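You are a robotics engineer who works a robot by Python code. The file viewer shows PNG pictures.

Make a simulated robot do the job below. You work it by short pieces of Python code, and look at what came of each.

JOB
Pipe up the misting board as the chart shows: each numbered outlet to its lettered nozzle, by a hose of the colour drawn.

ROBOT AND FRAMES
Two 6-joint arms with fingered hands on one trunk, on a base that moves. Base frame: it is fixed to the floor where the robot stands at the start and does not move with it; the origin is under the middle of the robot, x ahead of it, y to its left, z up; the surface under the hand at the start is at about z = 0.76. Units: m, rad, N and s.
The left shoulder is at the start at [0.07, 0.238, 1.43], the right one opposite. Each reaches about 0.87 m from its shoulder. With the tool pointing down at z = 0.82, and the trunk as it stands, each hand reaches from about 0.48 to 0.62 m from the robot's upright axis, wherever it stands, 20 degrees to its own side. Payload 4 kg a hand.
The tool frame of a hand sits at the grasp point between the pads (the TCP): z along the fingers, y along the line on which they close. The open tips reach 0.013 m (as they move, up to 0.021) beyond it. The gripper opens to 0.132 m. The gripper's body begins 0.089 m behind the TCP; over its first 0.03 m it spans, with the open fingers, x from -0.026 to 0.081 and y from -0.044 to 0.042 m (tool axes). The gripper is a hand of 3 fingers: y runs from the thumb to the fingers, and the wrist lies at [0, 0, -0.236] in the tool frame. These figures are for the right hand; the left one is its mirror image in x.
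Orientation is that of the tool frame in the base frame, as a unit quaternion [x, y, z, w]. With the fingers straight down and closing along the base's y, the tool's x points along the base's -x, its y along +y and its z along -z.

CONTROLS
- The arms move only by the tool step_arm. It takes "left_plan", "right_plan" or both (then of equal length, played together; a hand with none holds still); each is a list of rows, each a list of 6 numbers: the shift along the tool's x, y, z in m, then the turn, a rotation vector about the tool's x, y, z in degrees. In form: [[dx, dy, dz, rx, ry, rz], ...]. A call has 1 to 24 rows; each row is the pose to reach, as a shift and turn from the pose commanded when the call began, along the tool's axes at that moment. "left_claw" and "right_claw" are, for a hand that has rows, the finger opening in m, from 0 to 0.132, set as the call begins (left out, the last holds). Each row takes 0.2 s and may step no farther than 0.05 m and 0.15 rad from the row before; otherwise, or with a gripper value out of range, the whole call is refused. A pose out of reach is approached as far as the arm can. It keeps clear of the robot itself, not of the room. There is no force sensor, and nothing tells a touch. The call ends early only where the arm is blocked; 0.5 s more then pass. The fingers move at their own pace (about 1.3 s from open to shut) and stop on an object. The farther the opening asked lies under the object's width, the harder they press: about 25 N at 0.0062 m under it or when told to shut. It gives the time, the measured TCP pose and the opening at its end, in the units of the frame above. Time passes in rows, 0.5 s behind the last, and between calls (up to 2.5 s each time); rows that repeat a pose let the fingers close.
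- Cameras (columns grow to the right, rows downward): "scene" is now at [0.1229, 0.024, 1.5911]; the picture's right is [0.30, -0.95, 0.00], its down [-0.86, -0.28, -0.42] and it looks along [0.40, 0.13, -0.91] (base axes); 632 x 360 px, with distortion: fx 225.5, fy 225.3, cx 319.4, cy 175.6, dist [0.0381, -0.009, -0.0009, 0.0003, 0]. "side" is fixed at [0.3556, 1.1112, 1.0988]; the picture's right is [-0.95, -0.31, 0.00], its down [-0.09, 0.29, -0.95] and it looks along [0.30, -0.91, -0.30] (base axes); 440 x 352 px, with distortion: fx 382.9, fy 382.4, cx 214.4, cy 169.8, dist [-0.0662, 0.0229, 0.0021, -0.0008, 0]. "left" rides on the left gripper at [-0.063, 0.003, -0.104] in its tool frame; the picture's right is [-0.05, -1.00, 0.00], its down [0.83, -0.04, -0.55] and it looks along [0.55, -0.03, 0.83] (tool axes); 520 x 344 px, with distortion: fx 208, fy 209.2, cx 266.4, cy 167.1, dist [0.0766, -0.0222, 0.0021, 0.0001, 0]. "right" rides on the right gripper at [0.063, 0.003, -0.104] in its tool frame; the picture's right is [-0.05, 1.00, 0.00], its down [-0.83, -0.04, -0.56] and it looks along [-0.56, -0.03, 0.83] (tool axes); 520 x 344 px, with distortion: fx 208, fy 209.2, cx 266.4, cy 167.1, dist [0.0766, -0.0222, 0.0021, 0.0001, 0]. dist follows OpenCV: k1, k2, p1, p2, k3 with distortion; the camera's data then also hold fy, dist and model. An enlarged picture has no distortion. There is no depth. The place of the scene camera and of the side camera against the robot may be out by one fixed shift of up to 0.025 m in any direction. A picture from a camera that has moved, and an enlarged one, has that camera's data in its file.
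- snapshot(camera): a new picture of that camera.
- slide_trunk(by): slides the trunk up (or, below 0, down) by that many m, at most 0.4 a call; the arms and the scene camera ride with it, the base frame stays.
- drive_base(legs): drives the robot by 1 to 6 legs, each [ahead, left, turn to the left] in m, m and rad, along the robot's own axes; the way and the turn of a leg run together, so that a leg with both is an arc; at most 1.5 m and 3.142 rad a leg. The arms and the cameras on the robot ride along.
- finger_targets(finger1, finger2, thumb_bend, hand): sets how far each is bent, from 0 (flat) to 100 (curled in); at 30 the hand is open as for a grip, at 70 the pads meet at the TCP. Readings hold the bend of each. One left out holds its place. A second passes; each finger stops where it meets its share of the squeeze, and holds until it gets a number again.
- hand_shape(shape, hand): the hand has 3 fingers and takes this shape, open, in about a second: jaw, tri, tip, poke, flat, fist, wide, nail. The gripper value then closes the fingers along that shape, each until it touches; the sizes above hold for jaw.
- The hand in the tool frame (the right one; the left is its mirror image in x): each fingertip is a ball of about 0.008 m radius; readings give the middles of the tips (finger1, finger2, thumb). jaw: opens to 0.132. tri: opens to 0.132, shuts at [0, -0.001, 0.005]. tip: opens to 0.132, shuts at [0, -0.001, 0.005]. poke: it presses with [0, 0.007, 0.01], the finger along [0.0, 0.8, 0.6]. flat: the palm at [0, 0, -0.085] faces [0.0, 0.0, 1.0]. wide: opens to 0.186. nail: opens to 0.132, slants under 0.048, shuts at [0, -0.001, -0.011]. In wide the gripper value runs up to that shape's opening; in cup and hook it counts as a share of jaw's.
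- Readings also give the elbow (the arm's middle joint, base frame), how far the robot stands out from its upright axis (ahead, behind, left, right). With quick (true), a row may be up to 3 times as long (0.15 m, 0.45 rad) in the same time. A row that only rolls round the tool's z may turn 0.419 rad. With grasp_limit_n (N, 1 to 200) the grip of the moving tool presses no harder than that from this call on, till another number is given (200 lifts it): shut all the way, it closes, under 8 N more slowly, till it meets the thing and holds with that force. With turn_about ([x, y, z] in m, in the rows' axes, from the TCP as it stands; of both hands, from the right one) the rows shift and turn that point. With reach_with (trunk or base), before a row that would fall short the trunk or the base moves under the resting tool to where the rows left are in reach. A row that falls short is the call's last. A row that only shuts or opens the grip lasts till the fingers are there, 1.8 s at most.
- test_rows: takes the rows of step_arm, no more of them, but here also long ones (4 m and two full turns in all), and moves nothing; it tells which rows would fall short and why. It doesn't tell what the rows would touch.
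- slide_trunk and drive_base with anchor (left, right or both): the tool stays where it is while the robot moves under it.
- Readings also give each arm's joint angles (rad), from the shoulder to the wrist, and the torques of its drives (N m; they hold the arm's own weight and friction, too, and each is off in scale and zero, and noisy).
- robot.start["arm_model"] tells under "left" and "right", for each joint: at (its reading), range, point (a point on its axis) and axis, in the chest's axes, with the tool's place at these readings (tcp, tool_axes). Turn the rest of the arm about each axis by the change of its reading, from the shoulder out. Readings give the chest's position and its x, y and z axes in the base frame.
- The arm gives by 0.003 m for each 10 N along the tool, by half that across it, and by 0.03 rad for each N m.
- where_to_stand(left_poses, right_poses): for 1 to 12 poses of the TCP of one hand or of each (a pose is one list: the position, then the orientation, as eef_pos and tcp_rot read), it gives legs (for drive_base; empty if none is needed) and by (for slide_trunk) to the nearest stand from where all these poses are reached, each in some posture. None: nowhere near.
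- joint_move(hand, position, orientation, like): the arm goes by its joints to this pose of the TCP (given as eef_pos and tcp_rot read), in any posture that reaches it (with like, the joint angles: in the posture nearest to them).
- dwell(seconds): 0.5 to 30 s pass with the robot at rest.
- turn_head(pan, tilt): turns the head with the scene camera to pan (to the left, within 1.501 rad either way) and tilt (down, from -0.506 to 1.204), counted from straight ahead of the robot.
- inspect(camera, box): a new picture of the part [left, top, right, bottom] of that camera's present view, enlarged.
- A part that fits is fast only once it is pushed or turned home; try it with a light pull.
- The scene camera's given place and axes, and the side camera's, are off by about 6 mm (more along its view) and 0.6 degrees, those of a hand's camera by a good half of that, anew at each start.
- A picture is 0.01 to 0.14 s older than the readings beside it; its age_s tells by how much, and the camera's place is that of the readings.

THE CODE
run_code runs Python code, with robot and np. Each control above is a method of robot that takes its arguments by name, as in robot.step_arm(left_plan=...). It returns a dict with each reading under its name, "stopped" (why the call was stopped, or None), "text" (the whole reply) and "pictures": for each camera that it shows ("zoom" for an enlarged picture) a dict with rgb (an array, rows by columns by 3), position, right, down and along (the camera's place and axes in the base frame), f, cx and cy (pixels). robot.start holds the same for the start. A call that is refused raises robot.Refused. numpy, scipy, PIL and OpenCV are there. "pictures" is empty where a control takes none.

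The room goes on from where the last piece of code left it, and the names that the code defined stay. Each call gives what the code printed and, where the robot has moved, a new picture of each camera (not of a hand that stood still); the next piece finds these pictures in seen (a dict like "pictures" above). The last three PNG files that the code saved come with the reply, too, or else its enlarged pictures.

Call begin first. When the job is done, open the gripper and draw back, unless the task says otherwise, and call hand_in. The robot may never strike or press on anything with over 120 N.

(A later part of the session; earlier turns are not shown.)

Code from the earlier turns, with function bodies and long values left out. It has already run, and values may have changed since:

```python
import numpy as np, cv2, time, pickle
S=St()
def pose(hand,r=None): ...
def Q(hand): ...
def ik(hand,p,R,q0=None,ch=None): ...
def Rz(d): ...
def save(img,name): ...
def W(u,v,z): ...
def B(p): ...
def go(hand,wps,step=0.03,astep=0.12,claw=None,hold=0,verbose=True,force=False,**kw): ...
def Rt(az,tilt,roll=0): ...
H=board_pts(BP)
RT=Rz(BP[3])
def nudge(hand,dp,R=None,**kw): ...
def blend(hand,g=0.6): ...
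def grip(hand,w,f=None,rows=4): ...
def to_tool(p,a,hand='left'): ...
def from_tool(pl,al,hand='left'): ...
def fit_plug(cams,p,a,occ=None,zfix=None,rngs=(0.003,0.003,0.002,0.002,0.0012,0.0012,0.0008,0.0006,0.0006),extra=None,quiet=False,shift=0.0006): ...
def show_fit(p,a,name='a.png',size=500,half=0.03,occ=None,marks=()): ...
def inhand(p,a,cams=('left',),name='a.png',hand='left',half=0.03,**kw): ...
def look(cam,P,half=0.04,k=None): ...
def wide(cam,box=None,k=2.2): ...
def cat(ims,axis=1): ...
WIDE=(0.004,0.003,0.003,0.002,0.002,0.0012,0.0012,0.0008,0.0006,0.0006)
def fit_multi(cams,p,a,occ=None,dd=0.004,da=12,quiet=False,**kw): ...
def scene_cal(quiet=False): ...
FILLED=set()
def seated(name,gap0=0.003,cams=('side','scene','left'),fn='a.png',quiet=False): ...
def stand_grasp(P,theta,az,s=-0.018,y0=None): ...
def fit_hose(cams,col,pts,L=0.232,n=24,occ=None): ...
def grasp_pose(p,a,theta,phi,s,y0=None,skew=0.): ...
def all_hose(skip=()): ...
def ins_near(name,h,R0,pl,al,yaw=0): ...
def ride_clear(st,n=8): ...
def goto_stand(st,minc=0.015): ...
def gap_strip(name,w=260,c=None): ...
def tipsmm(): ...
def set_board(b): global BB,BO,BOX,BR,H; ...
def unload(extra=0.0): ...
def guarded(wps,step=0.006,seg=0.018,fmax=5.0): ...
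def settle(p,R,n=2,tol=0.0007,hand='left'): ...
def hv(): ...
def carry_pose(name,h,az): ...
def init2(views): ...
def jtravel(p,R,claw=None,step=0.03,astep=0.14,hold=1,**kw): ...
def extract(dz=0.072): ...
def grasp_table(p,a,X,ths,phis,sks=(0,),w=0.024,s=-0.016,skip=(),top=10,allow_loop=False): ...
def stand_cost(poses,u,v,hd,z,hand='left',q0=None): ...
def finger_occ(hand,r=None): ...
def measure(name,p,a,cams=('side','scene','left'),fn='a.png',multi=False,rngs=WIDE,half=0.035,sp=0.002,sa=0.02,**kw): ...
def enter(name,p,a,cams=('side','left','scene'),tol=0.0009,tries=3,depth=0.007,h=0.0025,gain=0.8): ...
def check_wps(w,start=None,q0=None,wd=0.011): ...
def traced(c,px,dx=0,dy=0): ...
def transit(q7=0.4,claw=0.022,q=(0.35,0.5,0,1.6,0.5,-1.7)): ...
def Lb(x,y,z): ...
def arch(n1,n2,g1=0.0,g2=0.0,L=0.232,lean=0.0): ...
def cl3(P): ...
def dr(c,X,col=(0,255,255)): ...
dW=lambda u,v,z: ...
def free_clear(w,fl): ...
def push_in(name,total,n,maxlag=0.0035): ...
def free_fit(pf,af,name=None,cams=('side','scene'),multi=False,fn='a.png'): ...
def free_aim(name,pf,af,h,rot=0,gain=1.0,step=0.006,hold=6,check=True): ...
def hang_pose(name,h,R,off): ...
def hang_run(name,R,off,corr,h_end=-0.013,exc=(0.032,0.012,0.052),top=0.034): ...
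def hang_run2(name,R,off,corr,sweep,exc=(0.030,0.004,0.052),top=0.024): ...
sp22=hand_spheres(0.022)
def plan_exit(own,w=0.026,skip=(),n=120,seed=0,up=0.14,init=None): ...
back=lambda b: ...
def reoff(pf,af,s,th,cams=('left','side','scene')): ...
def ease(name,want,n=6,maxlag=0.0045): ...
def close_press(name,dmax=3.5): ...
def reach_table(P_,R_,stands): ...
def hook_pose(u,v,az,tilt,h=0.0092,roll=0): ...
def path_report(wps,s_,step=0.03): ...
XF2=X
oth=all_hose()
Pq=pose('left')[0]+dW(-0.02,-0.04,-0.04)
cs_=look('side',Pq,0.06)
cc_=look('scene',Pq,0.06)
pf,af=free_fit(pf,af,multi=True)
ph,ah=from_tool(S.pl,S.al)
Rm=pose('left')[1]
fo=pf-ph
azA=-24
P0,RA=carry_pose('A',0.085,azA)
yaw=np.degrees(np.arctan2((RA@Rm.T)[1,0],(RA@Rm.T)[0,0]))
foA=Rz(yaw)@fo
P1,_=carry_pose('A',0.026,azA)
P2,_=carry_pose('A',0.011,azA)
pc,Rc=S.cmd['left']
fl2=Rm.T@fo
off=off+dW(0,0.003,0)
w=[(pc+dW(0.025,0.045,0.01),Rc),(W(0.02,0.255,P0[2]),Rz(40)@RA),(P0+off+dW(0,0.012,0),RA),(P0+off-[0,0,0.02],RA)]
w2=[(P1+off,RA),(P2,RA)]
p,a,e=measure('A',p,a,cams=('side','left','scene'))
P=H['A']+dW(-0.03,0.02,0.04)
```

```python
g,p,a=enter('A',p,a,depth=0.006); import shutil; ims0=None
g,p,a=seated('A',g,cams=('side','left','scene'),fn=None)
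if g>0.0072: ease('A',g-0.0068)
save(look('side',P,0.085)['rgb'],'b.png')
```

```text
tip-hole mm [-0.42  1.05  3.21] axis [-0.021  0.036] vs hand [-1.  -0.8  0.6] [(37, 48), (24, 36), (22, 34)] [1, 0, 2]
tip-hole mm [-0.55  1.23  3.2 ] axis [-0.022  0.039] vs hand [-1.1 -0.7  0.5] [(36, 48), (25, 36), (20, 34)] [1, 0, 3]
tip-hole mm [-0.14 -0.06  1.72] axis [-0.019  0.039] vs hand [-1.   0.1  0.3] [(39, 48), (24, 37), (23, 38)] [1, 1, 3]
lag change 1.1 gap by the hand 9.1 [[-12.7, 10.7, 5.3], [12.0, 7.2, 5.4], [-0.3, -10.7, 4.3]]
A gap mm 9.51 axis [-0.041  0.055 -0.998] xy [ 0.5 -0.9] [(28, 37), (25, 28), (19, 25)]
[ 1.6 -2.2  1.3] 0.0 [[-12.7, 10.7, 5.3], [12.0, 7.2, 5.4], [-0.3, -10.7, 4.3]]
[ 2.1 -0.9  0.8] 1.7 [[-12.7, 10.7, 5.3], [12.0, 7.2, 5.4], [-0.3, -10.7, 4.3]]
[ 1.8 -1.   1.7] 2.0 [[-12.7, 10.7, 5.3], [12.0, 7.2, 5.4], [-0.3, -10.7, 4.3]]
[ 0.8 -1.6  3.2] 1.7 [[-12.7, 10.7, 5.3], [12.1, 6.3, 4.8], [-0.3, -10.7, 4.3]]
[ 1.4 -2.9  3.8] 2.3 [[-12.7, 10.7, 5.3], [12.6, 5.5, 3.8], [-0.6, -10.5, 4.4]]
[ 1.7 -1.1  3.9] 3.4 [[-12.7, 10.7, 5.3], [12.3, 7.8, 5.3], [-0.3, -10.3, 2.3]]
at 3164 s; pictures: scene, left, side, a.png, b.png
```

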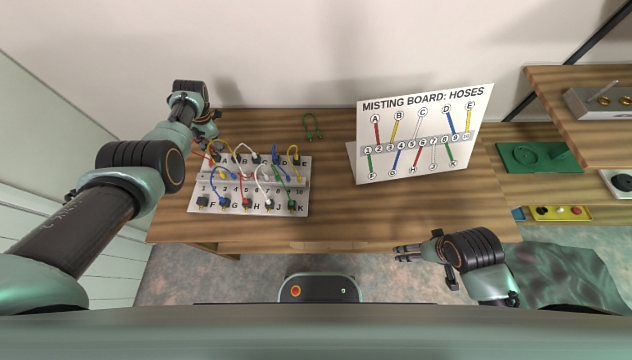

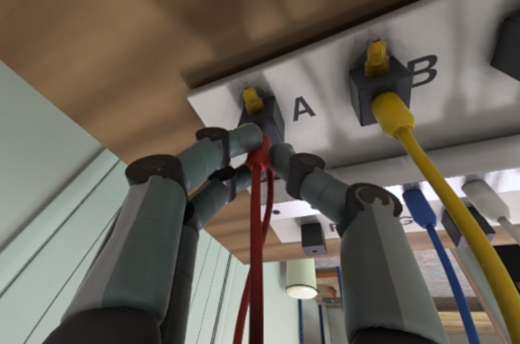

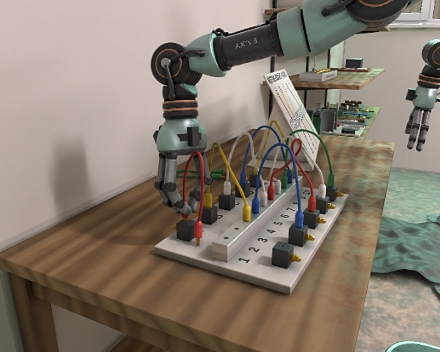

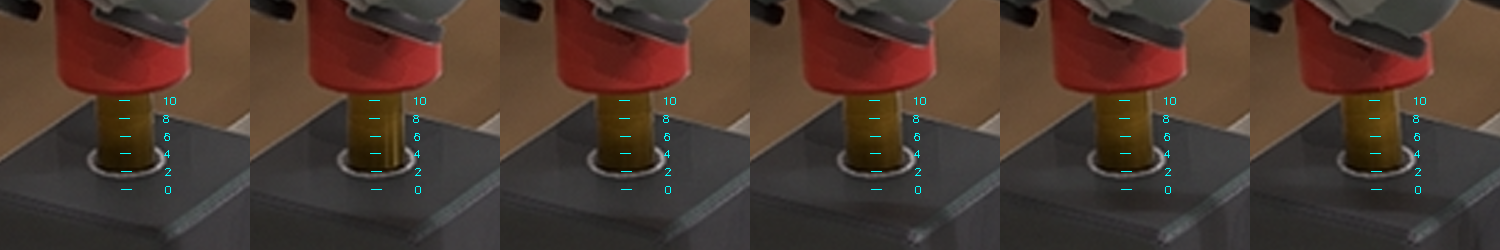

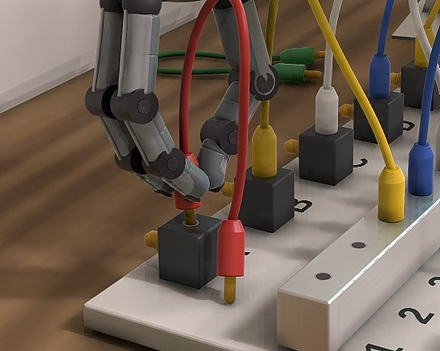

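```python
unload(); 
def upright(name,g,gain=0.9,n=2,fn='a.png'):
    for i in range(n+1):
        g,p,a=seated(name,g,cams=('side','left','scene'),fn=fn)
        if np.linalg.norm(a[:2])<0.025 or i==n: break
        L=pose('left')[0][2]-H[name][2]; nudge('left',np.r_[a[:2]*L*gain,0],step=0.002,hold=3,verbose=False)
    print(np.round((pose('left')[0]-S.cmd['left'][0])@RT*1000,1),tipsmm()); return g,p,a
g,p,a=upright('A',0.0105)
```

```text
A gap mm 8.98 axis [-0.125  0.085 -0.988] xy [ 1.2 -0.9] [(30, 34), (18, 25), (21, 27)]
A gap mm 9.04 axis [-0.05   0.053 -0.997] xy [ 0.4 -0.8] [(27, 33), (22, 27), (17, 21)]
A gap mm 9.25 axis [-0.022  0.019 -1.   ] xy [-0.4  0.3] [(25, 33), (23, 28), (18, 21)]
[ 2.4 -1.2  1.9] [[-12.7, 10.7, 5.3], [11.6, 6.9, 6.6], [-0.8, -9.7, 4.6]]
at 3167 s; pictures: scene, side, a.png
```

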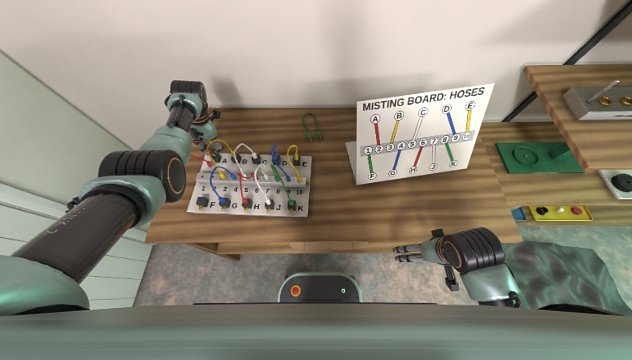

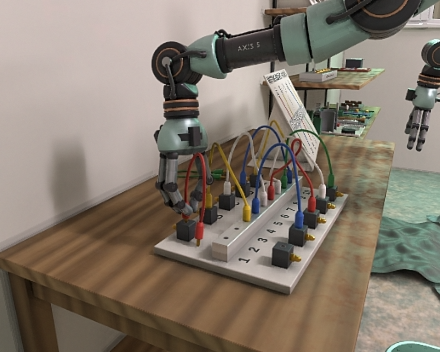

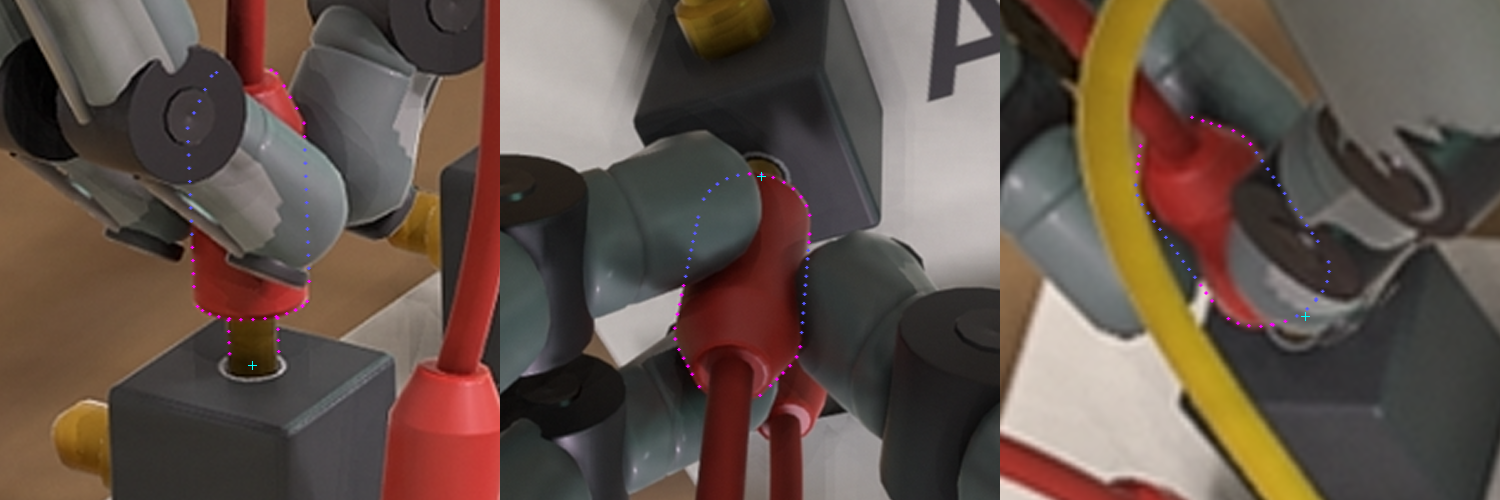

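```python
def wiggle(name,dz=0.0015,amp=0.0012,n=1):
    p0,R0=S.cmd['left']; ps=[]
    for k in range(8*n): t=2*np.pi*(k+1)/8; ps.append((p0+[amp*np.cos(t),amp*np.sin(t),-dz*min(1,(k+1)/4)],R0))
    ps.append((p0-[0,0,dz],R0)); z0=pose('left')[0][2]; go('left',ps,step=0.01,hold=1,verbose=False)
    print('moved %.1f lag'%((z0-pose('left')[0][2])*1000),np.round((pose('left')[0]-S.cmd['left'][0])@RT*1000,1),tipsmm()); return gap_strip(name,250)
ims=[gap_strip('A',250),wiggle('A',dz=0.001,amp=0.0018)]; save(cat(ims),'b.png'); g,p,a=seated('A',0.008,cams=('side','left','scene'),fn=None)
```

```text
moved 2.9 lag [ 3.3 -3.2  0. ] [[-12.7, 10.7, 5.3], [12.9, 6.2, 5.8], [-0.8, -9.7, 4.6]]
A gap mm 6.74 axis [-0.04   0.032 -0.999] xy [ 0.3 -0.6] [(25, 31), (25, 28), (19, 21)]
at 3170 s; pictures: scene, side, b.png
```

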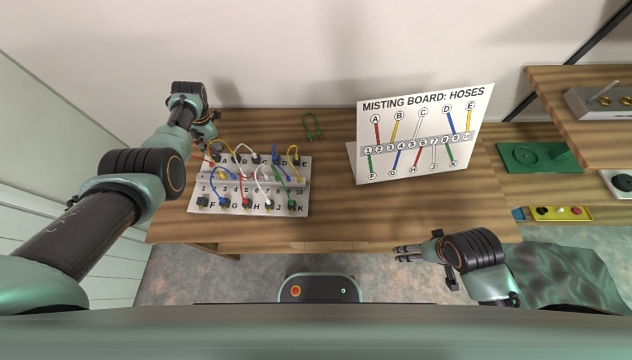

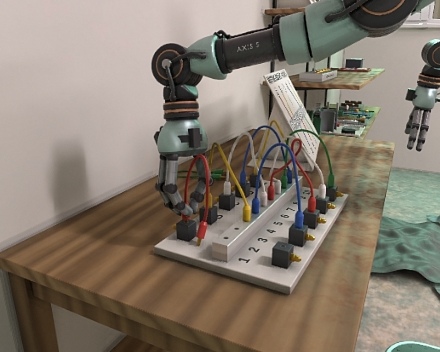

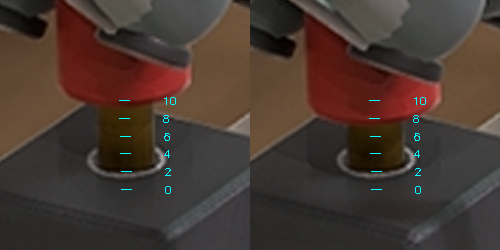

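```python
ims=[wiggle('A',dz=0.0015,amp=0.001)]
e=pose('left')[0]-S.cmd['left'][0]; nudge('left',e*[0.6,0.6,0],step=0.002,hold=1,verbose=False)
Xs=(XF2-H['F'])@Rz(145+116).T+H['A']
wx=plan_exit(Xs,skip=('A',),init=[0.004,-0.001,0,0.02,0.0,0.0,-0.005,0.005,0.01],up=0.125); r=check_wps(wx,wd=0.026)
assert r['qc']<5
unload(); grip('left',0.026,rows=5); blend('left',0.5); FILLED.add('A'); ims.append(gap_strip('A',250))
print('lag',guarded(wx,step=0.01,seg=0.022)); ims.append(gap_strip('A',250)); save(cat(ims),'b.png')
cs_=look('side',P,0.085); save(cs_['rgb'],'a.png')
```

```text
moved 0.4 lag [ 2.9 -2.7  1.1] [[-12.7, 10.7, 5.3], [12.9, 6.2, 5.8], [-0.8, -9.7, 4.6]]
exit hoses 7.4 clear 17.3 qe 0.0000 [ 0.001  0.001 -0.002  0.022 -0.    -0.001  0.001  0.002  0.005]
clear 19.7 hoses 7.4 qc 0.0 [ 0.8   0.22  0.    0.95  0.   -1.89  1.02]
grip 0.027 [62.0, 62.0, 62.0] [[-11.9, 21.5, 5.0], [11.7, 20.7, 4.9], [0.0, -22.6, 4.3]]
lag 0.001905470252601562
at 3182 s; pictures: scene, left, side, b.png, a.png
```

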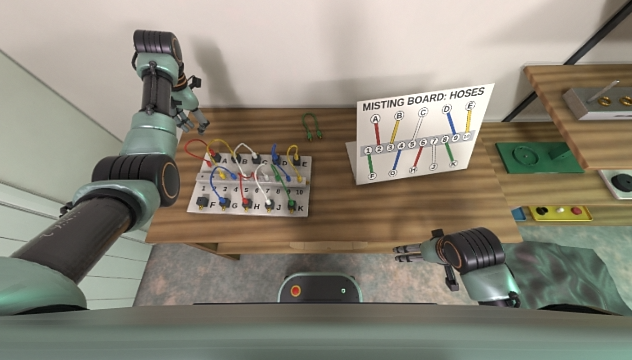

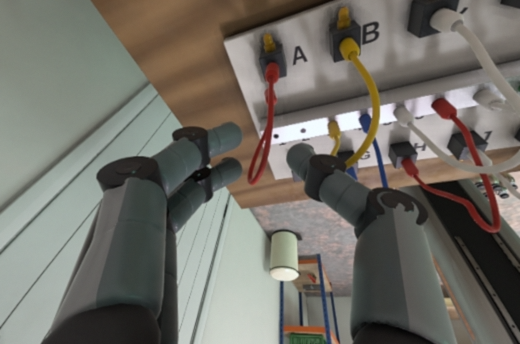

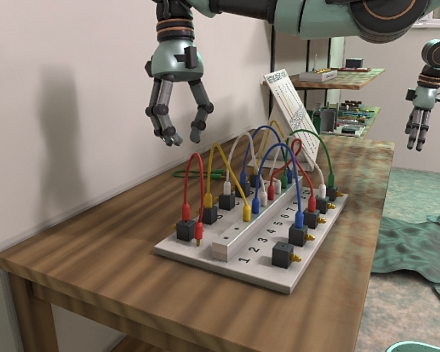

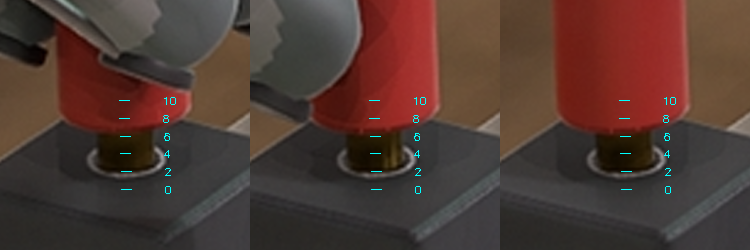

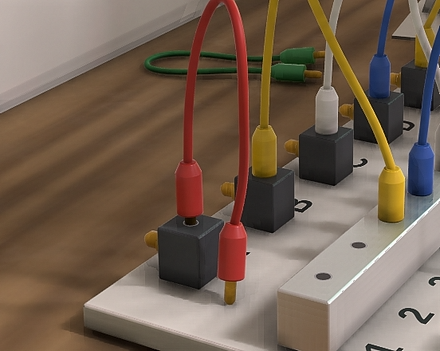

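```python
HOSES['cur']=Xs
jtravel(W(0.0,0.31,0.985),Rt(40,0),hold=0)
st=(-0.505,-0.19,-11,1.32); print(ride_clear(st)); goto_stand(st)
P_,R_=stand_grasp(W(0.04,0.207,0.79),-30,80,s=-0.017); Pv=P_-R_[:,2]*0.07+dW(-0.005,0.035,0.015)
jtravel(Pv,R_,claw=0.022,hold=2); scene_cal(quiet=True)
P=H['A']+dW(-0.03,0.03,0.045)
cs_=look('side',P,0.085); cc_=look('scene',P,0.085); cl_=wide('left',k=1.6)
save(cat([cs_['rgb'],cc_['rgb'][:351]]),'a.png'); save(cl_['rgb'],'b.png')
```

```text
jroute try 2 clear 109.3 hoses 24.7 qc 0.00 [ 0.49  0.73  0.    1.3   0.66 -1.84  2.08]
left B [0.0006 0.3103 0.9851] err mm [0.6 0.3 0.1] deg [ 0.12  0.3  -0.04] w 0.027 q [ 0.48  0.73  0.    1.31  0.66 -1.85  2.09]
[np.float64(0.07528141828491451), np.float64(0.05330318690543952)]
base B [-0.5055 -0.1898] hd -10.8
chest z 1.3218
jroute try 0 clear 91.9 hoses 50.6 qc 0.00 [ 0.62  0.83  0.    0.56  1.06 -1.74  2.48]
left B [0.0424 0.2787 0.8862] err mm [-1.3  0.4 -0.3] deg [-0.22  0.06  0.12] w 0.0228 q [ 0.6   0.84  0.    0.6   1.09 -1.75  2.5 ]
at 3193 s; pictures: scene, right, left, side, a.png, b.png
```

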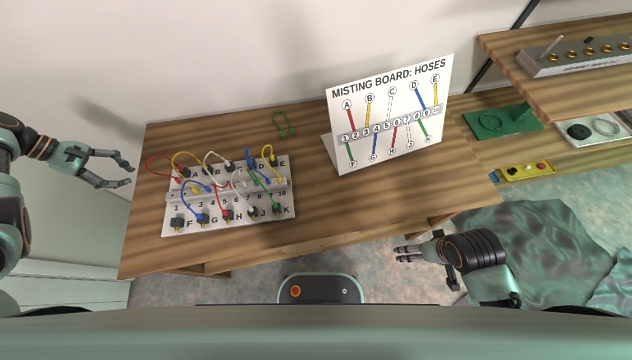

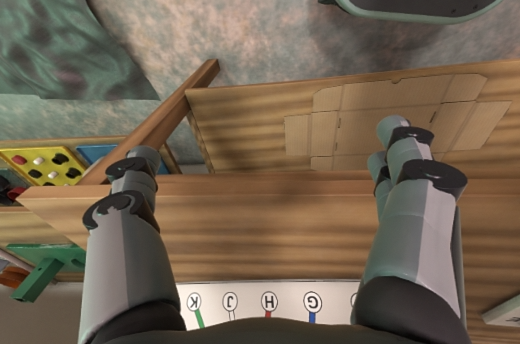

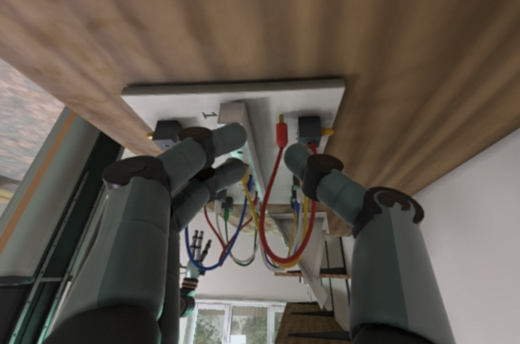

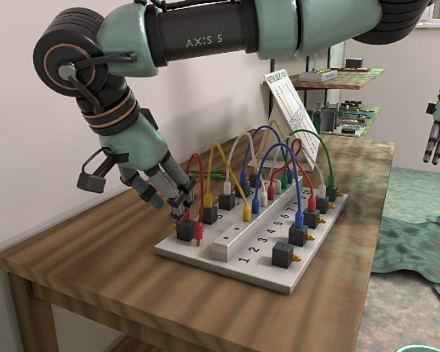

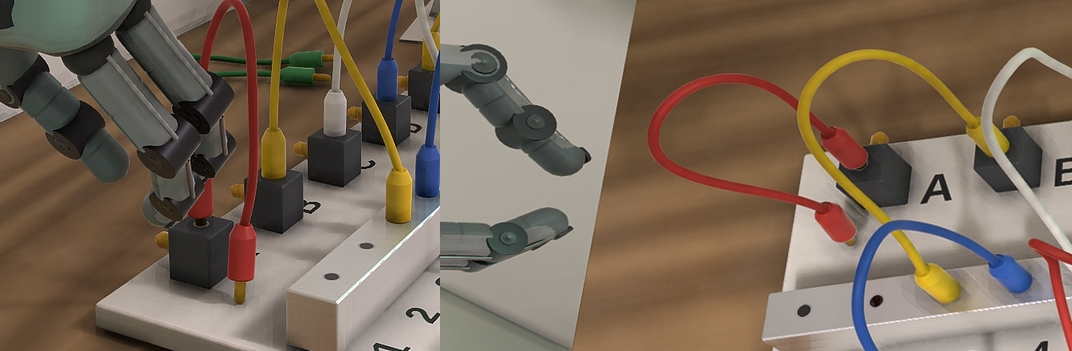

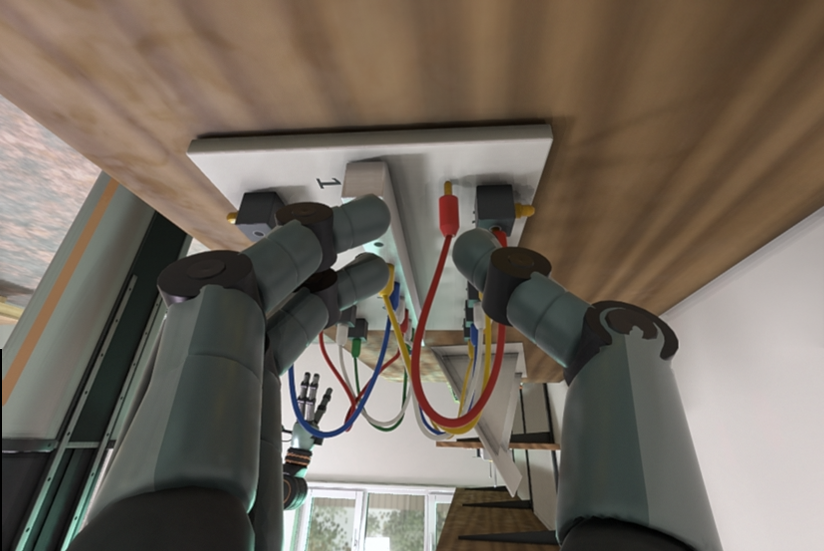

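```python
pf,af=init2([(cs_,(240,304),(245,225)),(cl_,(448,181),(449,235))])
oc=finger_occ('left'); cs=[look(k,pf,0.03) for k in('left','side','scene')]
pf,af=fit_multi(cs,pf,af,occ=oc,dd=0.002,da=8,shift=0.001); show_fit(pf,af,'a.png',occ=oc)
c1=traced(cs_,[(204,65),(212,25),(229,2),(243,20),(250,70),(252,130),(250,180),(246,224)])
c2=traced(cc_,[(830,130),(800,105),(760,83),(720,78),(685,88),(660,112),(657,145),(680,168),(730,183),(780,196),(820,207)],dx=440)
c3=traced(cl_,[(503,325),(497,365),(483,402),(460,421),(435,417),(418,385),(418,340),(432,290),(448,237)])
A0=H['A']+[0,0,0.034]; E0=pf-af*0.028
X=fit_hose([c1,c2,c3],'red',np.vstack([A0,Xs[6:-6:6],E0])); save(cat([dr(cs_,X),dr(cc_,X)[:351]]),'b.png'); HOSES.pop('cur',None)
print(np.round(B(X[::5]),3))
G_=grasp_table(pf,af,X,[-56,-50,-44,-38,-32],range(50,131,10),w=0.021,s=-0.015,top=14)
X2=arch('A','2',0.006,0.006)
for th in(-35,-42,-50):
    row=[]
    for az in(70,80,90,100,110):
        P_,R_=stand_grasp(H['2']+[0,0,0.006],th,az,s=-0.015)
        q,e,m=ik('left',P_,R_,Q('left'),None)
        row.append((az,round(clearance(P_,R_,sp=sp22,skip=('2',))[0]*1000,1),round(hose_clear(P_,R_,all_hose(),sp=sp22)*1000),round(e,3),round(q[3],2),round(q[6],2)))
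    print(th,row)
```

```text
score 10.22 plug B [0.0481 0.1839 0.7894] axis [-0.018  0.164 -0.986] inl [(63, 66), (66, 70), (52, 59)] shift [[0.2, 0.3], [0.1, 0.3]]
[[0.081 0.168 0.84 ]
 [0.08  0.164 0.866]
 [0.078 0.166 0.892]
 [0.07  0.171 0.916]
 [0.055 0.182 0.933]
 [0.036 0.196 0.926]
 [0.032 0.2   0.901]
 [0.035 0.193 0.876]
 [0.04  0.186 0.852]
 [0.046 0.181 0.827]]
-35 [(70, np.float64(3.7), 27, 0.0, np.float64(1.03), np.float64(2.64)), (80, np.float64(4.4), 24, 0.0, np.float64(1.13), np.float64(2.82)), (90, np.float64(5.2), 21, 0.0, np.float64(1.24), np.float64(2.99)), (100, np.float64(5.8), 18, 0.019, np.float64(1.23), np.float64(3.0)), (110, np.float64(6.1), 14, 0.037, np.float64(1.27), np.float64(3.0))]
-42 [(70, np.float64(3.1), 27, 0.0, np.float64(0.82), np.float64(2.52)), (80, np.float64(3.9), 25, 0.0, np.float64(0.96), np.float64(2.7)), (90, np.float64(4.7), 22, 0.0, np.float64(1.1), np.float64(2.87)), (100, np.float64(5.2), 18, 0.002, np.float64(1.22), np.float64(3.0)), (110, np.float64(5.3), 14, 0.019, np.float64(1.26), np.float64(3.0))]
-50 [(70, np.float64(2.9), 27, 0.0, np.float64(0.39), np.float64(2.29)), (80, np.float64(3.8), 27, 0.0, np.float64(0.7), np.float64(2.54)), (90, np.float64(4.3), 23, 0.0, np.float64(0.9), np.float64(2.72)), (100, np.float64(4.6), 19, 0.0, np.float64(1.07), np.float64(2.87)), (110, np.float64(4.5), 15, 0.0, np.float64(1.23), np.float64(2.99))]
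at 3193 s; pictures: a.png, b.png
```

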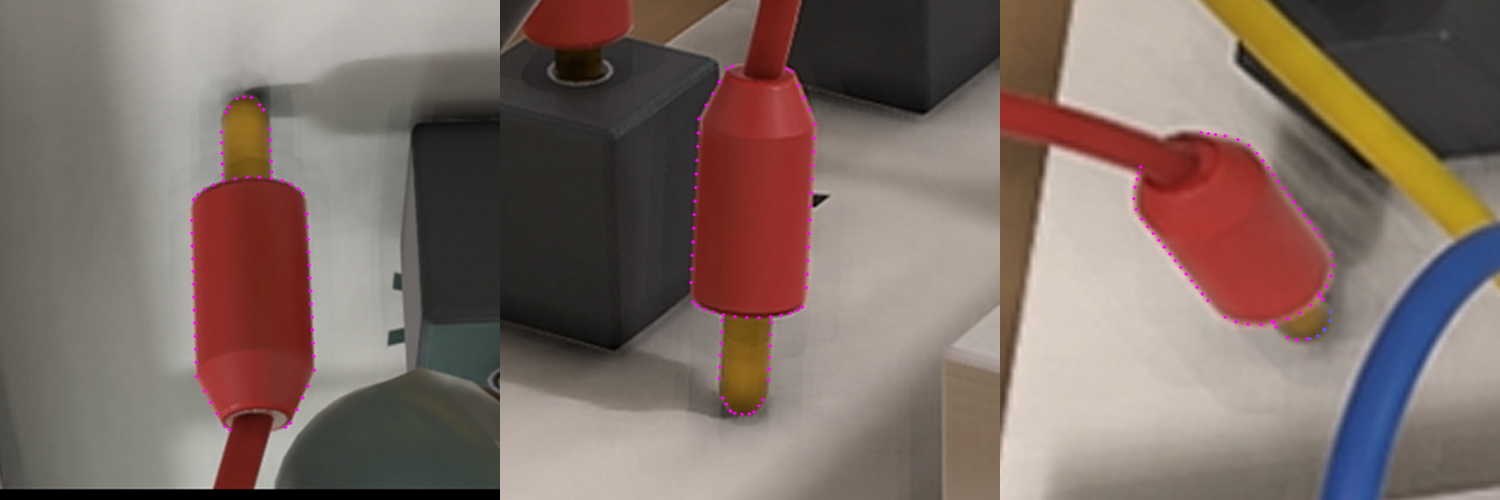

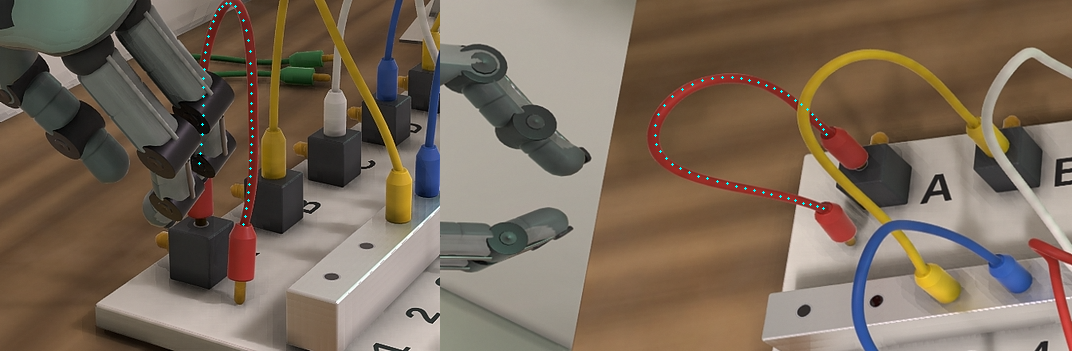

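```python
HOSES['cur']=X[:-2]; sp20=hand_spheres(0.019); oth=all_hose(('cur',))
for s_ in(-0.016,-0.02):
  for th in(-50,-40,-30):
    row=[]
    for ph in range(60,181,15):
        pg,Rg=grasp_pose(pf,af,th,ph,s_); c_,ic=clearance(pg,Rg,sp=sp20)
        row.append((ph,round(c_*1000,1),ic,round(hose_clear(pg,Rg,X[:-3],sp=sp20)*1000),round(hose_clear(pg,Rg,oth,sp=sp20)*1000)))
    print(s_,th,row)
print(BOX)
```

```text
-0.016 -50 [(60, np.float64(-6.9), 33, 10, 68), (75, np.float64(-6.0), 33, 11, 65), (90, np.float64(-5.8), 32, 12, 59), (105, np.float64(-3.7), 47, 14, 53), (120, np.float64(-3.2), 3, 12, 44), (135, np.float64(-4.7), 5, 16, 32), (150, np.float64(-6.0), 5, 17, 20), (165, np.float64(-2.4), 6, 16, 12), (180, np.float64(0.4), 6, 15, 2)]
-0.016 -40 [(60, np.float64(-8.8), 35, 5, 68), (75, np.float64(-5.9), 32, 9, 63), (90, np.float64(-6.2), 32, 8, 57), (105, np.float64(-3.1), 47, -1, 48), (120, np.float64(-1.9), 3, -5, 37), (135, np.float64(-1.1), 3, 2, 26), (150, np.float64(-1.2), 5, 10, 17), (165, np.float64(1.8), 5, 15, 9), (180, np.float64(0.3), 31, 14, -1)]
-0.016 -30 [(60, np.float64(-11.0), 35, -3, 53), (75, np.float64(-6.3), 32, -4, 52), (90, np.float64(-6.7), 32, -9, 50), (105, np.float64(-2.8), 32, -11, 41), (120, np.float64(0.4), 3, -13, 30), (135, np.float64(0.8), 3, -10, 21), (150, np.float64(3.5), 5, -7, 14), (165, np.float64(4.4), 31, 1, 5), (180, np.float64(-0.1), 31, 11, -4)]
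-0.02 -50 [(60, np.float64(-7.2), 35, 7, 66), (75, np.float64(-4.7), 32, 9, 63), (90, np.float64(-4.3), 32, 10, 58), (105, np.float64(-2.2), 47, 12, 51), (120, np.float64(-2.0), 3, 12, 42), (135, np.float64(-1.4), 3, 14, 30), (150, np.float64(-2.3), 5, 15, 18), (165, np.float64(0.1), 5, 14, 10), (180, np.float64(2.3), 9, 13, 0)]
-0.02 -40 [(60, np.float64(-9.5), 35, 2, 66), (75, np.float64(-5.0), 32, 8, 62), (90, np.float64(-4.6), 32, 7, 55), (105, np.float64(-3.2), 47, -1, 47), (120, np.float64(0.4), 3, -5, 36), (135, np.float64(0.5), 3, 3, 24), (150, np.float64(2.5), 5, 10, 15), (165, np.float64(4.4), 5, 13, 7), (180, np.float64(2.2), 31, 12, -2)]
-0.02 -30 [(60, np.float64(-11.5), 35, -5, 52), (75, np.float64(-5.3), 32, -5, 52), (90, np.float64(-4.9), 47, -9, 50), (105, np.float64(-2.9), 47, -10, 39), (120, np.float64(2.5), 32, -13, 29), (135, np.float64(3.2), 3, -10, 19), (150, np.float64(5.3), 3, -7, 12), (165, np.float64(4.4), 31, 1, 3), (180, np.float64(0.1), 31, 11, -6)]
[((0, 0, 0.768), (0.119, 0.208, 0.008)), ((0, 0, 0.79), (0.013, 0.191, 0.0162)), ((0, -0.198, 0.791), (0.007, 0.008, 0.007)), ((np.float64(0.08799824295233809), np.float64(0.15199995137377248), 0.79), (0.0128, 0.0128, 0.0162)), ((np.float64(0.10899824295233809), np.float64(0.15199995137377248), 0.79), (0.009, 0.005, 0.005)), ((np.float64(0.0879982429523381), np.float64(0.07599997568688627), 0.79), (0.0128, 0.0128, 0.0162)), ((np.float64(0.1089982429523381), np.float64(0.07599997568688627), 0.79), (0.009, 0.005, 0.005)), ((np.float64(0.08799824295233812), np.float64(2.105984758449762e-18), 0.79), (0.0128, 0.0128, 0.0162)), ((np.float64(0.10899824295233812), np.float64(2.105984758449762e-18), 0.79), (0.009, 0.005, 0.005)), ((np.float64(0.08799824295233813), np.float64(-0.07599997568688627), 0.79),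 (0.0128, 0.0128, 0.0162)), ((np.float64(0.10899824295233813), np.float64(-0.07599997568688627), 0.79), (0.009, 0.005, 0.005)), ((np.float64(0.08799824295233814), np.float64(-0.15199995137377248), 0.79), (0.0128, 0.0128, 0.0162)), ((np.float64(0.10899824295233815), np.float64(-0.15199995137377248), 0.79), (0.009, 0.005, 0.005)), ((np.float64(-0.08799824295233809), np.float64(0.15199995137377248), 0.79), (0.0128, 0.0128, 0.0162)), ((np.float64(-0.10899824295233809), np.float64(0.15199995137377248), 0.79), (0.009, 0.005, 0.005)), ((np.float64(-0.08799824295233813), np.float64(0.07599997568688627), 0.79), (0.0128, 0.0128, 0.0162)), ((np.float64(-0.10899824295233813), np.float64(0.07599997568688627), 0.79), (0.009, 0.005, 0.005)), ((np.float64(-0.08799824295233812), np.float64(-2.105984758449762e-18), 0.79), (0.0128, 0.0128, 0.0162)), ((np.float64(-0.10899824295233812), np.float64(-2.105984758449762e-18), 0.79), (0.009, 0.005, 0.005)), ((np.float64(-0.0879982429523381), np.float64(-0.07599997568688627), 0.79), (0.0128, 0.0128, 0.0162)), ((np.float64(-0.1089982429523381), np.float64(-0.07599997568688627), 0.79), (0.009, 0.005, 0.005)), ((np.float64(-0.08799824295233809), np.float64(-0.15199995137377248), 0.79), (0.0128, 0.0128, 0.0162)), ((np.float64(-0.10899824295233809), np.float64(-0.15199995137377248), 0.79), (0.009, 0.005, 0.005))]
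at 3193 s; pictures: none, as the robot has not moved
```

```python
best=[]
for th in(-42,-38,-34):
    for ph in(152,158,164):
        for s_ in(-0.0165,-0.018):
            pg,Rg=grasp_pose(pf,af,th,ph,s_); bs=(0,0.01,0.02,0.035,0.05,0.08)
            best.append((round(min(clearance(pg-Rg[:,2]*b,Rg,sp=sp20)[0] for b in bs)*1000,1),round(min(hose_clear(pg-Rg[:,2]*b,Rg,X[:-3],sp=sp20) for b in bs)*1000,1),round(min(hose_clear(pg-Rg[:,2]*b,Rg,oth,sp=sp20) for b in bs)*1000,1),th,ph,s_))
for b in sorted(best,reverse=True)[:8]: print(b)
th,ph,s=-36,160,-0.0175; pg,Rg=grasp_pose(pf,af,th,ph,s)
for az in(110,120,130,140):
    P_,R_=stand_grasp(H['2']+[0,0,0.006],th,az,s=s); print(az,round(clearance(P_,R_,sp=sp22,skip=('2',))[0]*1000,1),round(hose_clear(P_,R_,oth,sp=sp22)*1000))
P2_,R2_=stand_grasp(H['2']+[0,0,0.006],th,122,s=s)
for s_ in[(-0.51,-0.2,-2,1.365),(-0.53,-0.2,0,1.38),(-0.55,-0.2,0,1.38),(-0.55,-0.15,0,1.38),(-0.55,-0.12,0,1.35),(-0.55,-0.2,5,1.35)]:
    c_,qs=stand_cost([(pg-Rg[:,2]*0.1,Rg),(pg,Rg),(P2_+[0,0,0.02],R2_),(P2_,R2_),(P2_-R2_[:,2]*0.06,R2_)],*s_); print(s_,round(c_,2),np.round(qs[0],2),np.round(qs[1],2),np.round(qs[3],2))
```

```text
(np.float64(4.9), np.float64(6.6), np.float64(-1.0), -34, 164, -0.018)
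(np.float64(4.4), np.float64(7.0), np.float64(-0.6), -34, 164, -0.0165)
(np.float64(4.1), np.float64(3.7), np.float64(4.7), -34, 158, -0.018)
(np.float64(3.6), np.float64(8.2), np.float64(2.8), -38, 164, -0.018)
(np.float64(3.5), np.float64(0.8), np.float64(9.0), -34, 152, -0.018)
(np.float64(2.9), np.float64(3.6), np.float64(5.0), -34, 158, -0.0165)
(np.float64(2.6), np.float64(8.7), np.float64(3.0), -38, 164, -0.0165)
(np.float64(2.2), np.float64(8.0), np.float64(6.9), -38, 158, -0.018)
110 7.9 14
120 6.7 11
130 5.0 9
140 5.1 8
(-0.51, -0.2, -2, 1.365) 0.56 [-0.23  0.74  0.    1.83  0.66 -0.96 -1.74] [ 0.01  0.45  0.    1.4   0.57 -0.87 -2.05] [ 0.03  0.62  0.    1.3   1.25 -1.17 -2.89]
(-0.53, -0.2, 0, 1.38) 1.09 [-0.09  0.58  0.    1.71  0.6  -1.02 -1.9 ] [ 0.14  0.36  0.    1.24  0.54 -0.85 -2.16] [ 0.19  0.51  0.    1.13  1.15 -1.21 -2.98]
(-0.55, -0.2, 0, 1.38) 1.59 [-0.02  0.54  0.    1.64  0.59 -1.05 -1.94] [ 0.22  0.34  0.    1.15  0.53 -0.84 -2.19] [ 0.26  0.49  0.    1.04  1.11 -1.22 -3.  ]
(-0.55, -0.15, 0, 1.38) 0.63 [-0.02  0.4   0.    1.71  0.44 -1.11 -1.92] [ 0.19  0.25  0.    1.23  0.39 -0.87 -2.11] [ 0.22  0.41  0.    1.16  1.02 -1.21 -2.9 ]
(-0.55, -0.12, 0, 1.35) 0.0 [-0.    0.33  0.    1.82  0.36 -1.23 -1.88] [ 0.17  0.2   0.    1.38  0.3  -0.98 -2.04] [ 0.18  0.38  0.    1.34  0.96 -1.27 -2.77]
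(-0.55, -0.2, 5, 1.35) 1.04 [ 0.1   0.41  0.    1.66  0.52 -1.19 -2.03] [ 0.29  0.26  0.    1.19  0.45 -0.95 -2.22] [ 0.36  0.4   0.    1.07  1.   -1.32 -2.97]
at 3193 s; pictures: none, as the robot has not moved
```

```python
th,ph,s=-36,158,-0.018; pg,Rg=grasp_pose(pf,af,th,ph,s); back=lambda b:(pg-Rg[:,2]*b,Rg)
st=(-0.55,-0.12,0,1.36)
p0,R0=S.cmd['left']; w=[(p0+dW(-0.03,0.0,0.05),R0)]; r=check_wps(w,wd=0.022); assert r['qc']<5; go('left',w,step=0.015,verbose=False)
print(ride_clear(st)); goto_stand(st); print(B(pose('left')[0]))
transit(q7=0.3,claw=0.02); jtravel(*back(0.17),hold=0)
w=[back(0.08),back(0.04)]; r=check_wps(w+[back(0)],wd=0.02)
```

```text
clear 101.8 hoses 60.3 qc 0.0 [ 0.31  1.    0.    0.98  1.41 -1.77  2.72]
[np.float64(0.08177095795484188), np.float64(0.07703016240636028)]
chest z 1.3592
base B [-0.545  -0.1149] hd -0.54
[-0.1257  0.4381  0.974 ]
transit [0.0068 0.2801 0.9687]
jroute try 0 clear 149.6 hoses 78.3 qc 0.00 [ 0.35  0.5   0.    1.6   0.5  -1.7   0.3 ]
left B [0.0072 0.278  0.9709] err mm [ 0.4 -2.1  2.2] deg [ 0.44 -0.03  0.06] w 0.0194 q [ 0.34  0.5   0.    1.63  0.5  -1.71  0.31]
jroute try 0 clear 125.1 hoses 42.0 qc 0.00 [-0.08  0.51  0.    2.04  0.49 -1.33 -1.76]
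left B [-0.0419  0.1952  0.9557] err mm [ 1.6 -1.7  1.1] deg [-0.08  0.06  0.06] w 0.0194 q [-0.08  0.5   0.    2.05  0.48 -1.34 -1.76]
clear 3.1 hoses 5.3 qc 0.0 [ 0.18  0.21  0.    1.33  0.33 -0.97 -2.08]
at 3212 s; pictures: scene, right, left, side
```

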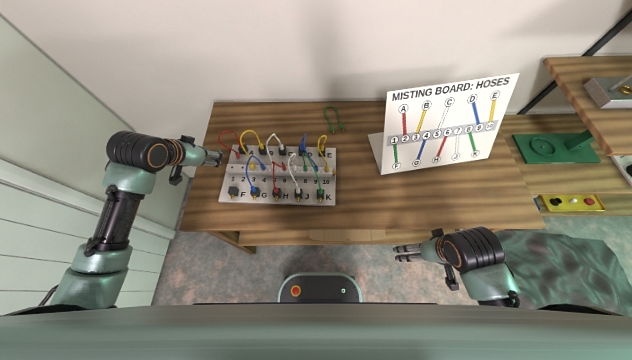

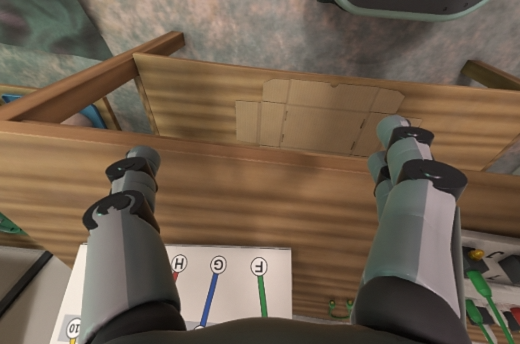

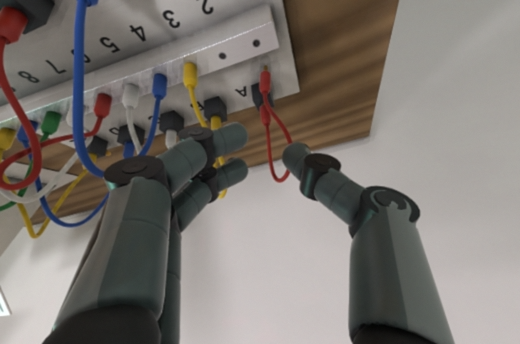

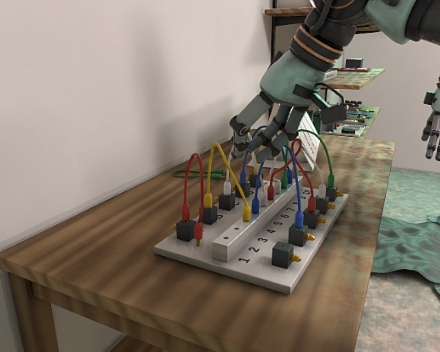

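```python
scene_cal(quiet=True)
go('left',w,step=0.012,hold=3,verbose=False)
oc=finger_occ('left'); cs=[look(k,pf,0.03) for k in('left','side','scene')]
pf0=pf.copy(); pf,af=fit_plug(cs,pf,af,occ=oc,rngs=WIDE,shift=0.001); show_fit(pf,af,'b.png',occ=oc)
assert np.linalg.norm(pf-pf0)<0.004
pg,Rg=grasp_pose(pf,af,th,ph,s)
go('left',back(0.016),step=0.006,hold=2,verbose=False); print(settle(*back(0.016),n=1)); i1=hv()
nudge('left',Rg[:,2]*0.016,step=0.004,hold=3,verbose=False)
pf,af,off,im=reoff(pf,af,s,th); save(cat([i1,im]),'a.png')
```

```text
plug B [0.0489 0.1842 0.79  ] axis [-0.023  0.168 -0.986] inl [(48, 68), (61, 70)] shift [[-0.6, -0.3], [0.0, 0.0]]
[-0.7161 -0.2151  0.4947]
plug B [0.0495 0.1831 0.7894] axis [-0.01   0.166 -0.986] inl [(52, 68), (55, 62)] shift [[-0.6, -0.3], [0.0, 0.0]]
off [-0.2 -1.5  1. ] al [-0.579 -0.     0.815]
at 3219 s; pictures: scene, left, side, b.png, a.png
```

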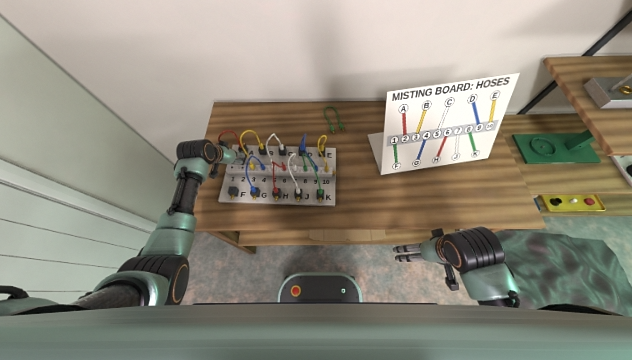

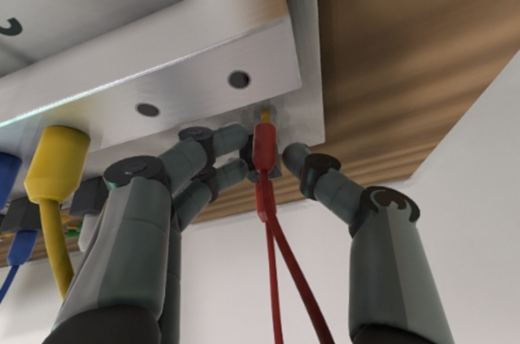

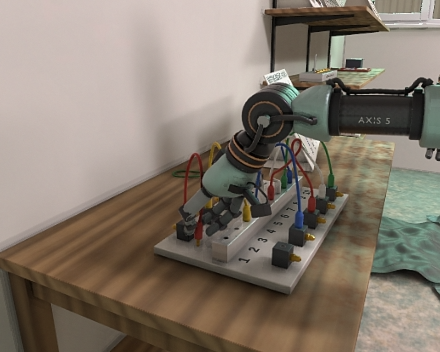

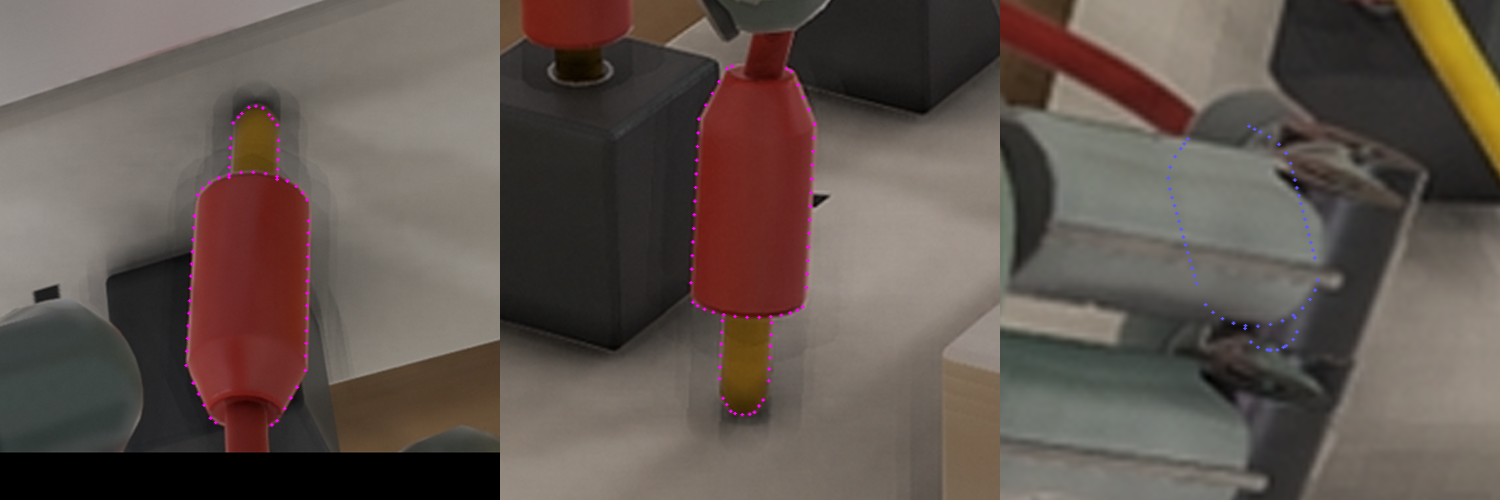

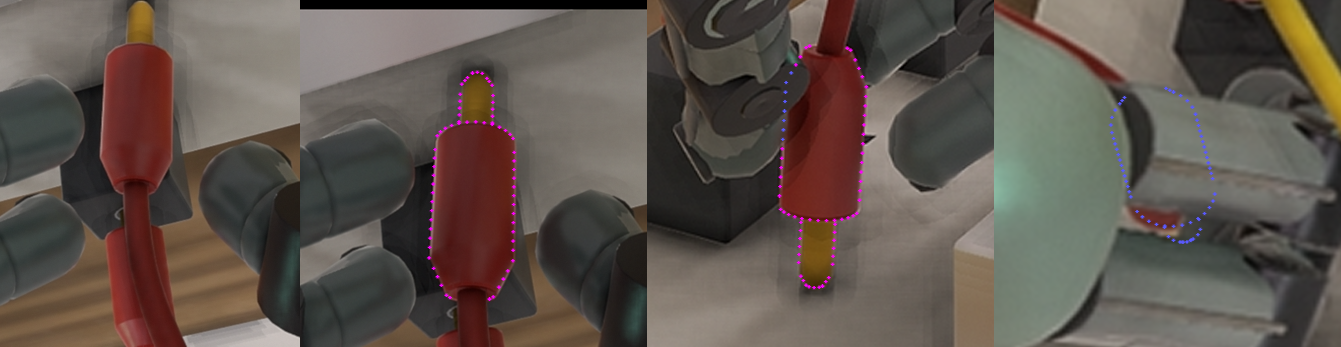

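```python
nudge('left',Rg@np.array([-0.0004,-0.001,0.0015]),step=0.002,hold=3,verbose=False)
grip('left',0,f=8,rows=7); i1=hv()
S.pl,S.al=to_tool(pf,af)
nudge('left',[0,0,0.008],step=0.004,hold=2,verbose=False)
p,a=from_tool(S.pl,S.al); p,a=inhand(p,a,cams=('left','side'),rngs=WIDE,name='a.png'); save(i1,'b.png'); print(tipsmm())
```

```text
grip 0.0057 [69.0, 68.0, 69.0] [[-12.0, 10.2, 5.0], [12.3, 11.0, 5.3], [-0.9, -9.8, 4.3]]
plug B [0.0561 0.1805 0.7991] axis [ 0.327  0.089 -0.941] inl [(19, 39), (38, 44)] shift [[-0.7, -0.5]]
tool p [-4.8  2.3 19.3] a [-0.2673 -0.0619  0.9616] theta 15.9 z at x=0: 2.1
tips s [-12.4 -18.6 -14.8] r [12.9 14.8 13. ]
[[-12.0, 10.2, 5.0], [12.3, 11.0, 5.3], [-0.9, -9.8, 4.3]]
at 3223 s; pictures: scene, left, side, a.png, b.png
```

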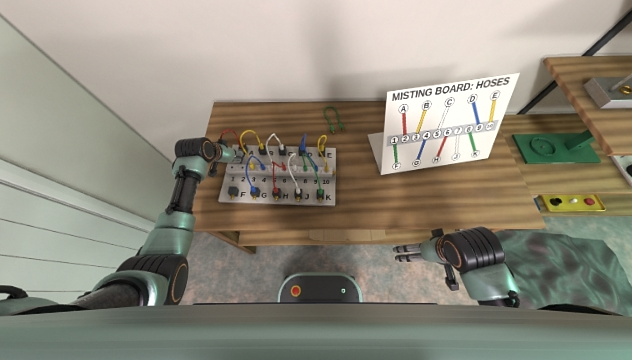

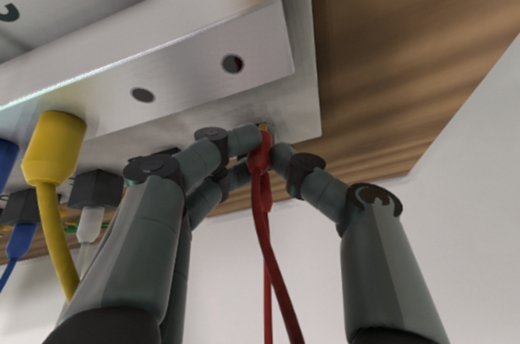

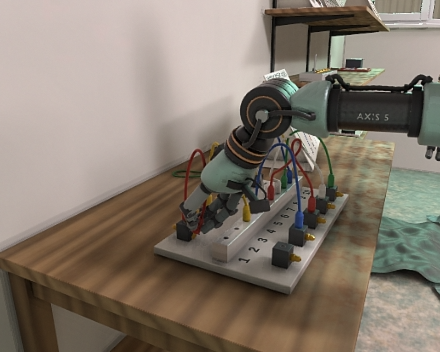

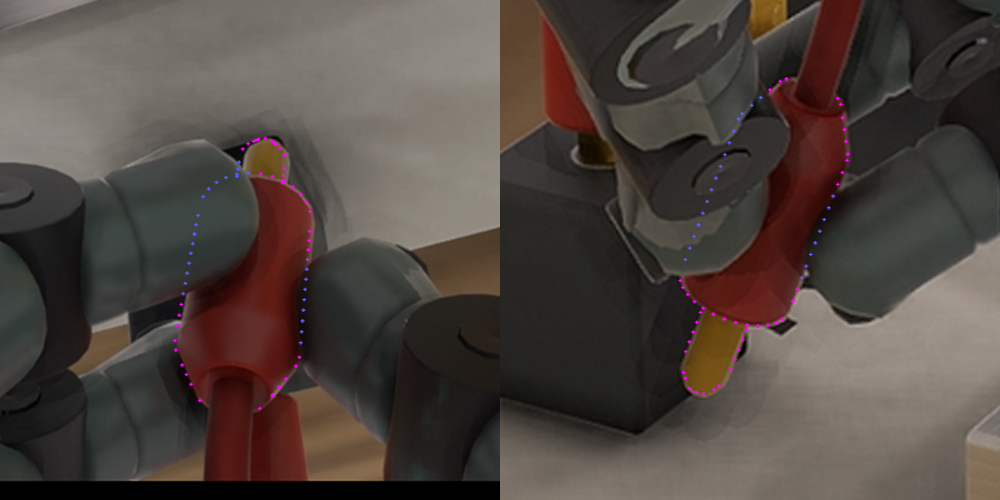

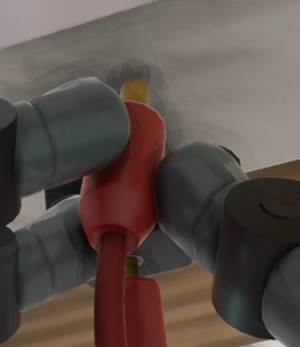

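```python
HOSES.pop('cur',None); pc,Rc=S.cmd['left']
for az in(115,122,130):
    P_,R_=ins_near('2',-0.014,Rt(az,-16),S.pl,S.al); print(az,round(clearance(P_,R_,0.006,skip=('2',))[0]*1000,1),round(hose_clear(P_,R_,all_hose(),0.006)*1000,1),round(hose_clear(P_,R_,all_hose(),0.022)*1000,1),np.round(ik('left',P_,R_,Q('left'),None)[0],2))
P3,R3_=ins_near('2',0.012,Rt(124,-16),S.pl,S.al)
w=[(pc+dW(-0.010,0.006,0.034),Rc),(P3+dW(0.012,0.012,0.004),R3_),(P3,R3_)]; r=check_wps(w,wd=0.008)
assert r['qc']<5 and r['c']>0.004
go('left',w,step=0.008,astep=0.05,hold=3,verbose=True)
p,a=from_tool(S.pl,S.al); p,a,e=measure('2',p,a,cams=('left','side','scene'))
```

```text
115 2.3 12.4 11.9 [ 0.38  0.23  0.    1.19  0.49 -1.54 -2.78]
122 2.4 10.7 9.6 [ 0.35  0.23  0.    1.23  0.48 -1.52 -2.65]
130 2.5 8.7 6.8 [ 0.32  0.23  0.    1.28  0.47 -1.49 -2.5 ]
clear 13.5 hoses 7.8 qc 0.0 [ 0.34  0.24  0.    1.33  0.49 -1.58 -2.57]
left B [-0.0025  0.1545  0.8511] err mm [ 2.9 -1.1 -0.8] deg [0.23 0.05 0.08] w 0.0056 q [ 0.34  0.23  0.    1.34  0.48 -1.59 -2.57]
tip-hole mm [ 2.16 -3.61 11.17] axis [ 0.015 -0.009] vs hand [-1.  -2.4 -0.1] [(24, 42), (47, 53), (10, 18)] [1, 2, 2]
at 3228 s; pictures: scene, left, side, a.png
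```

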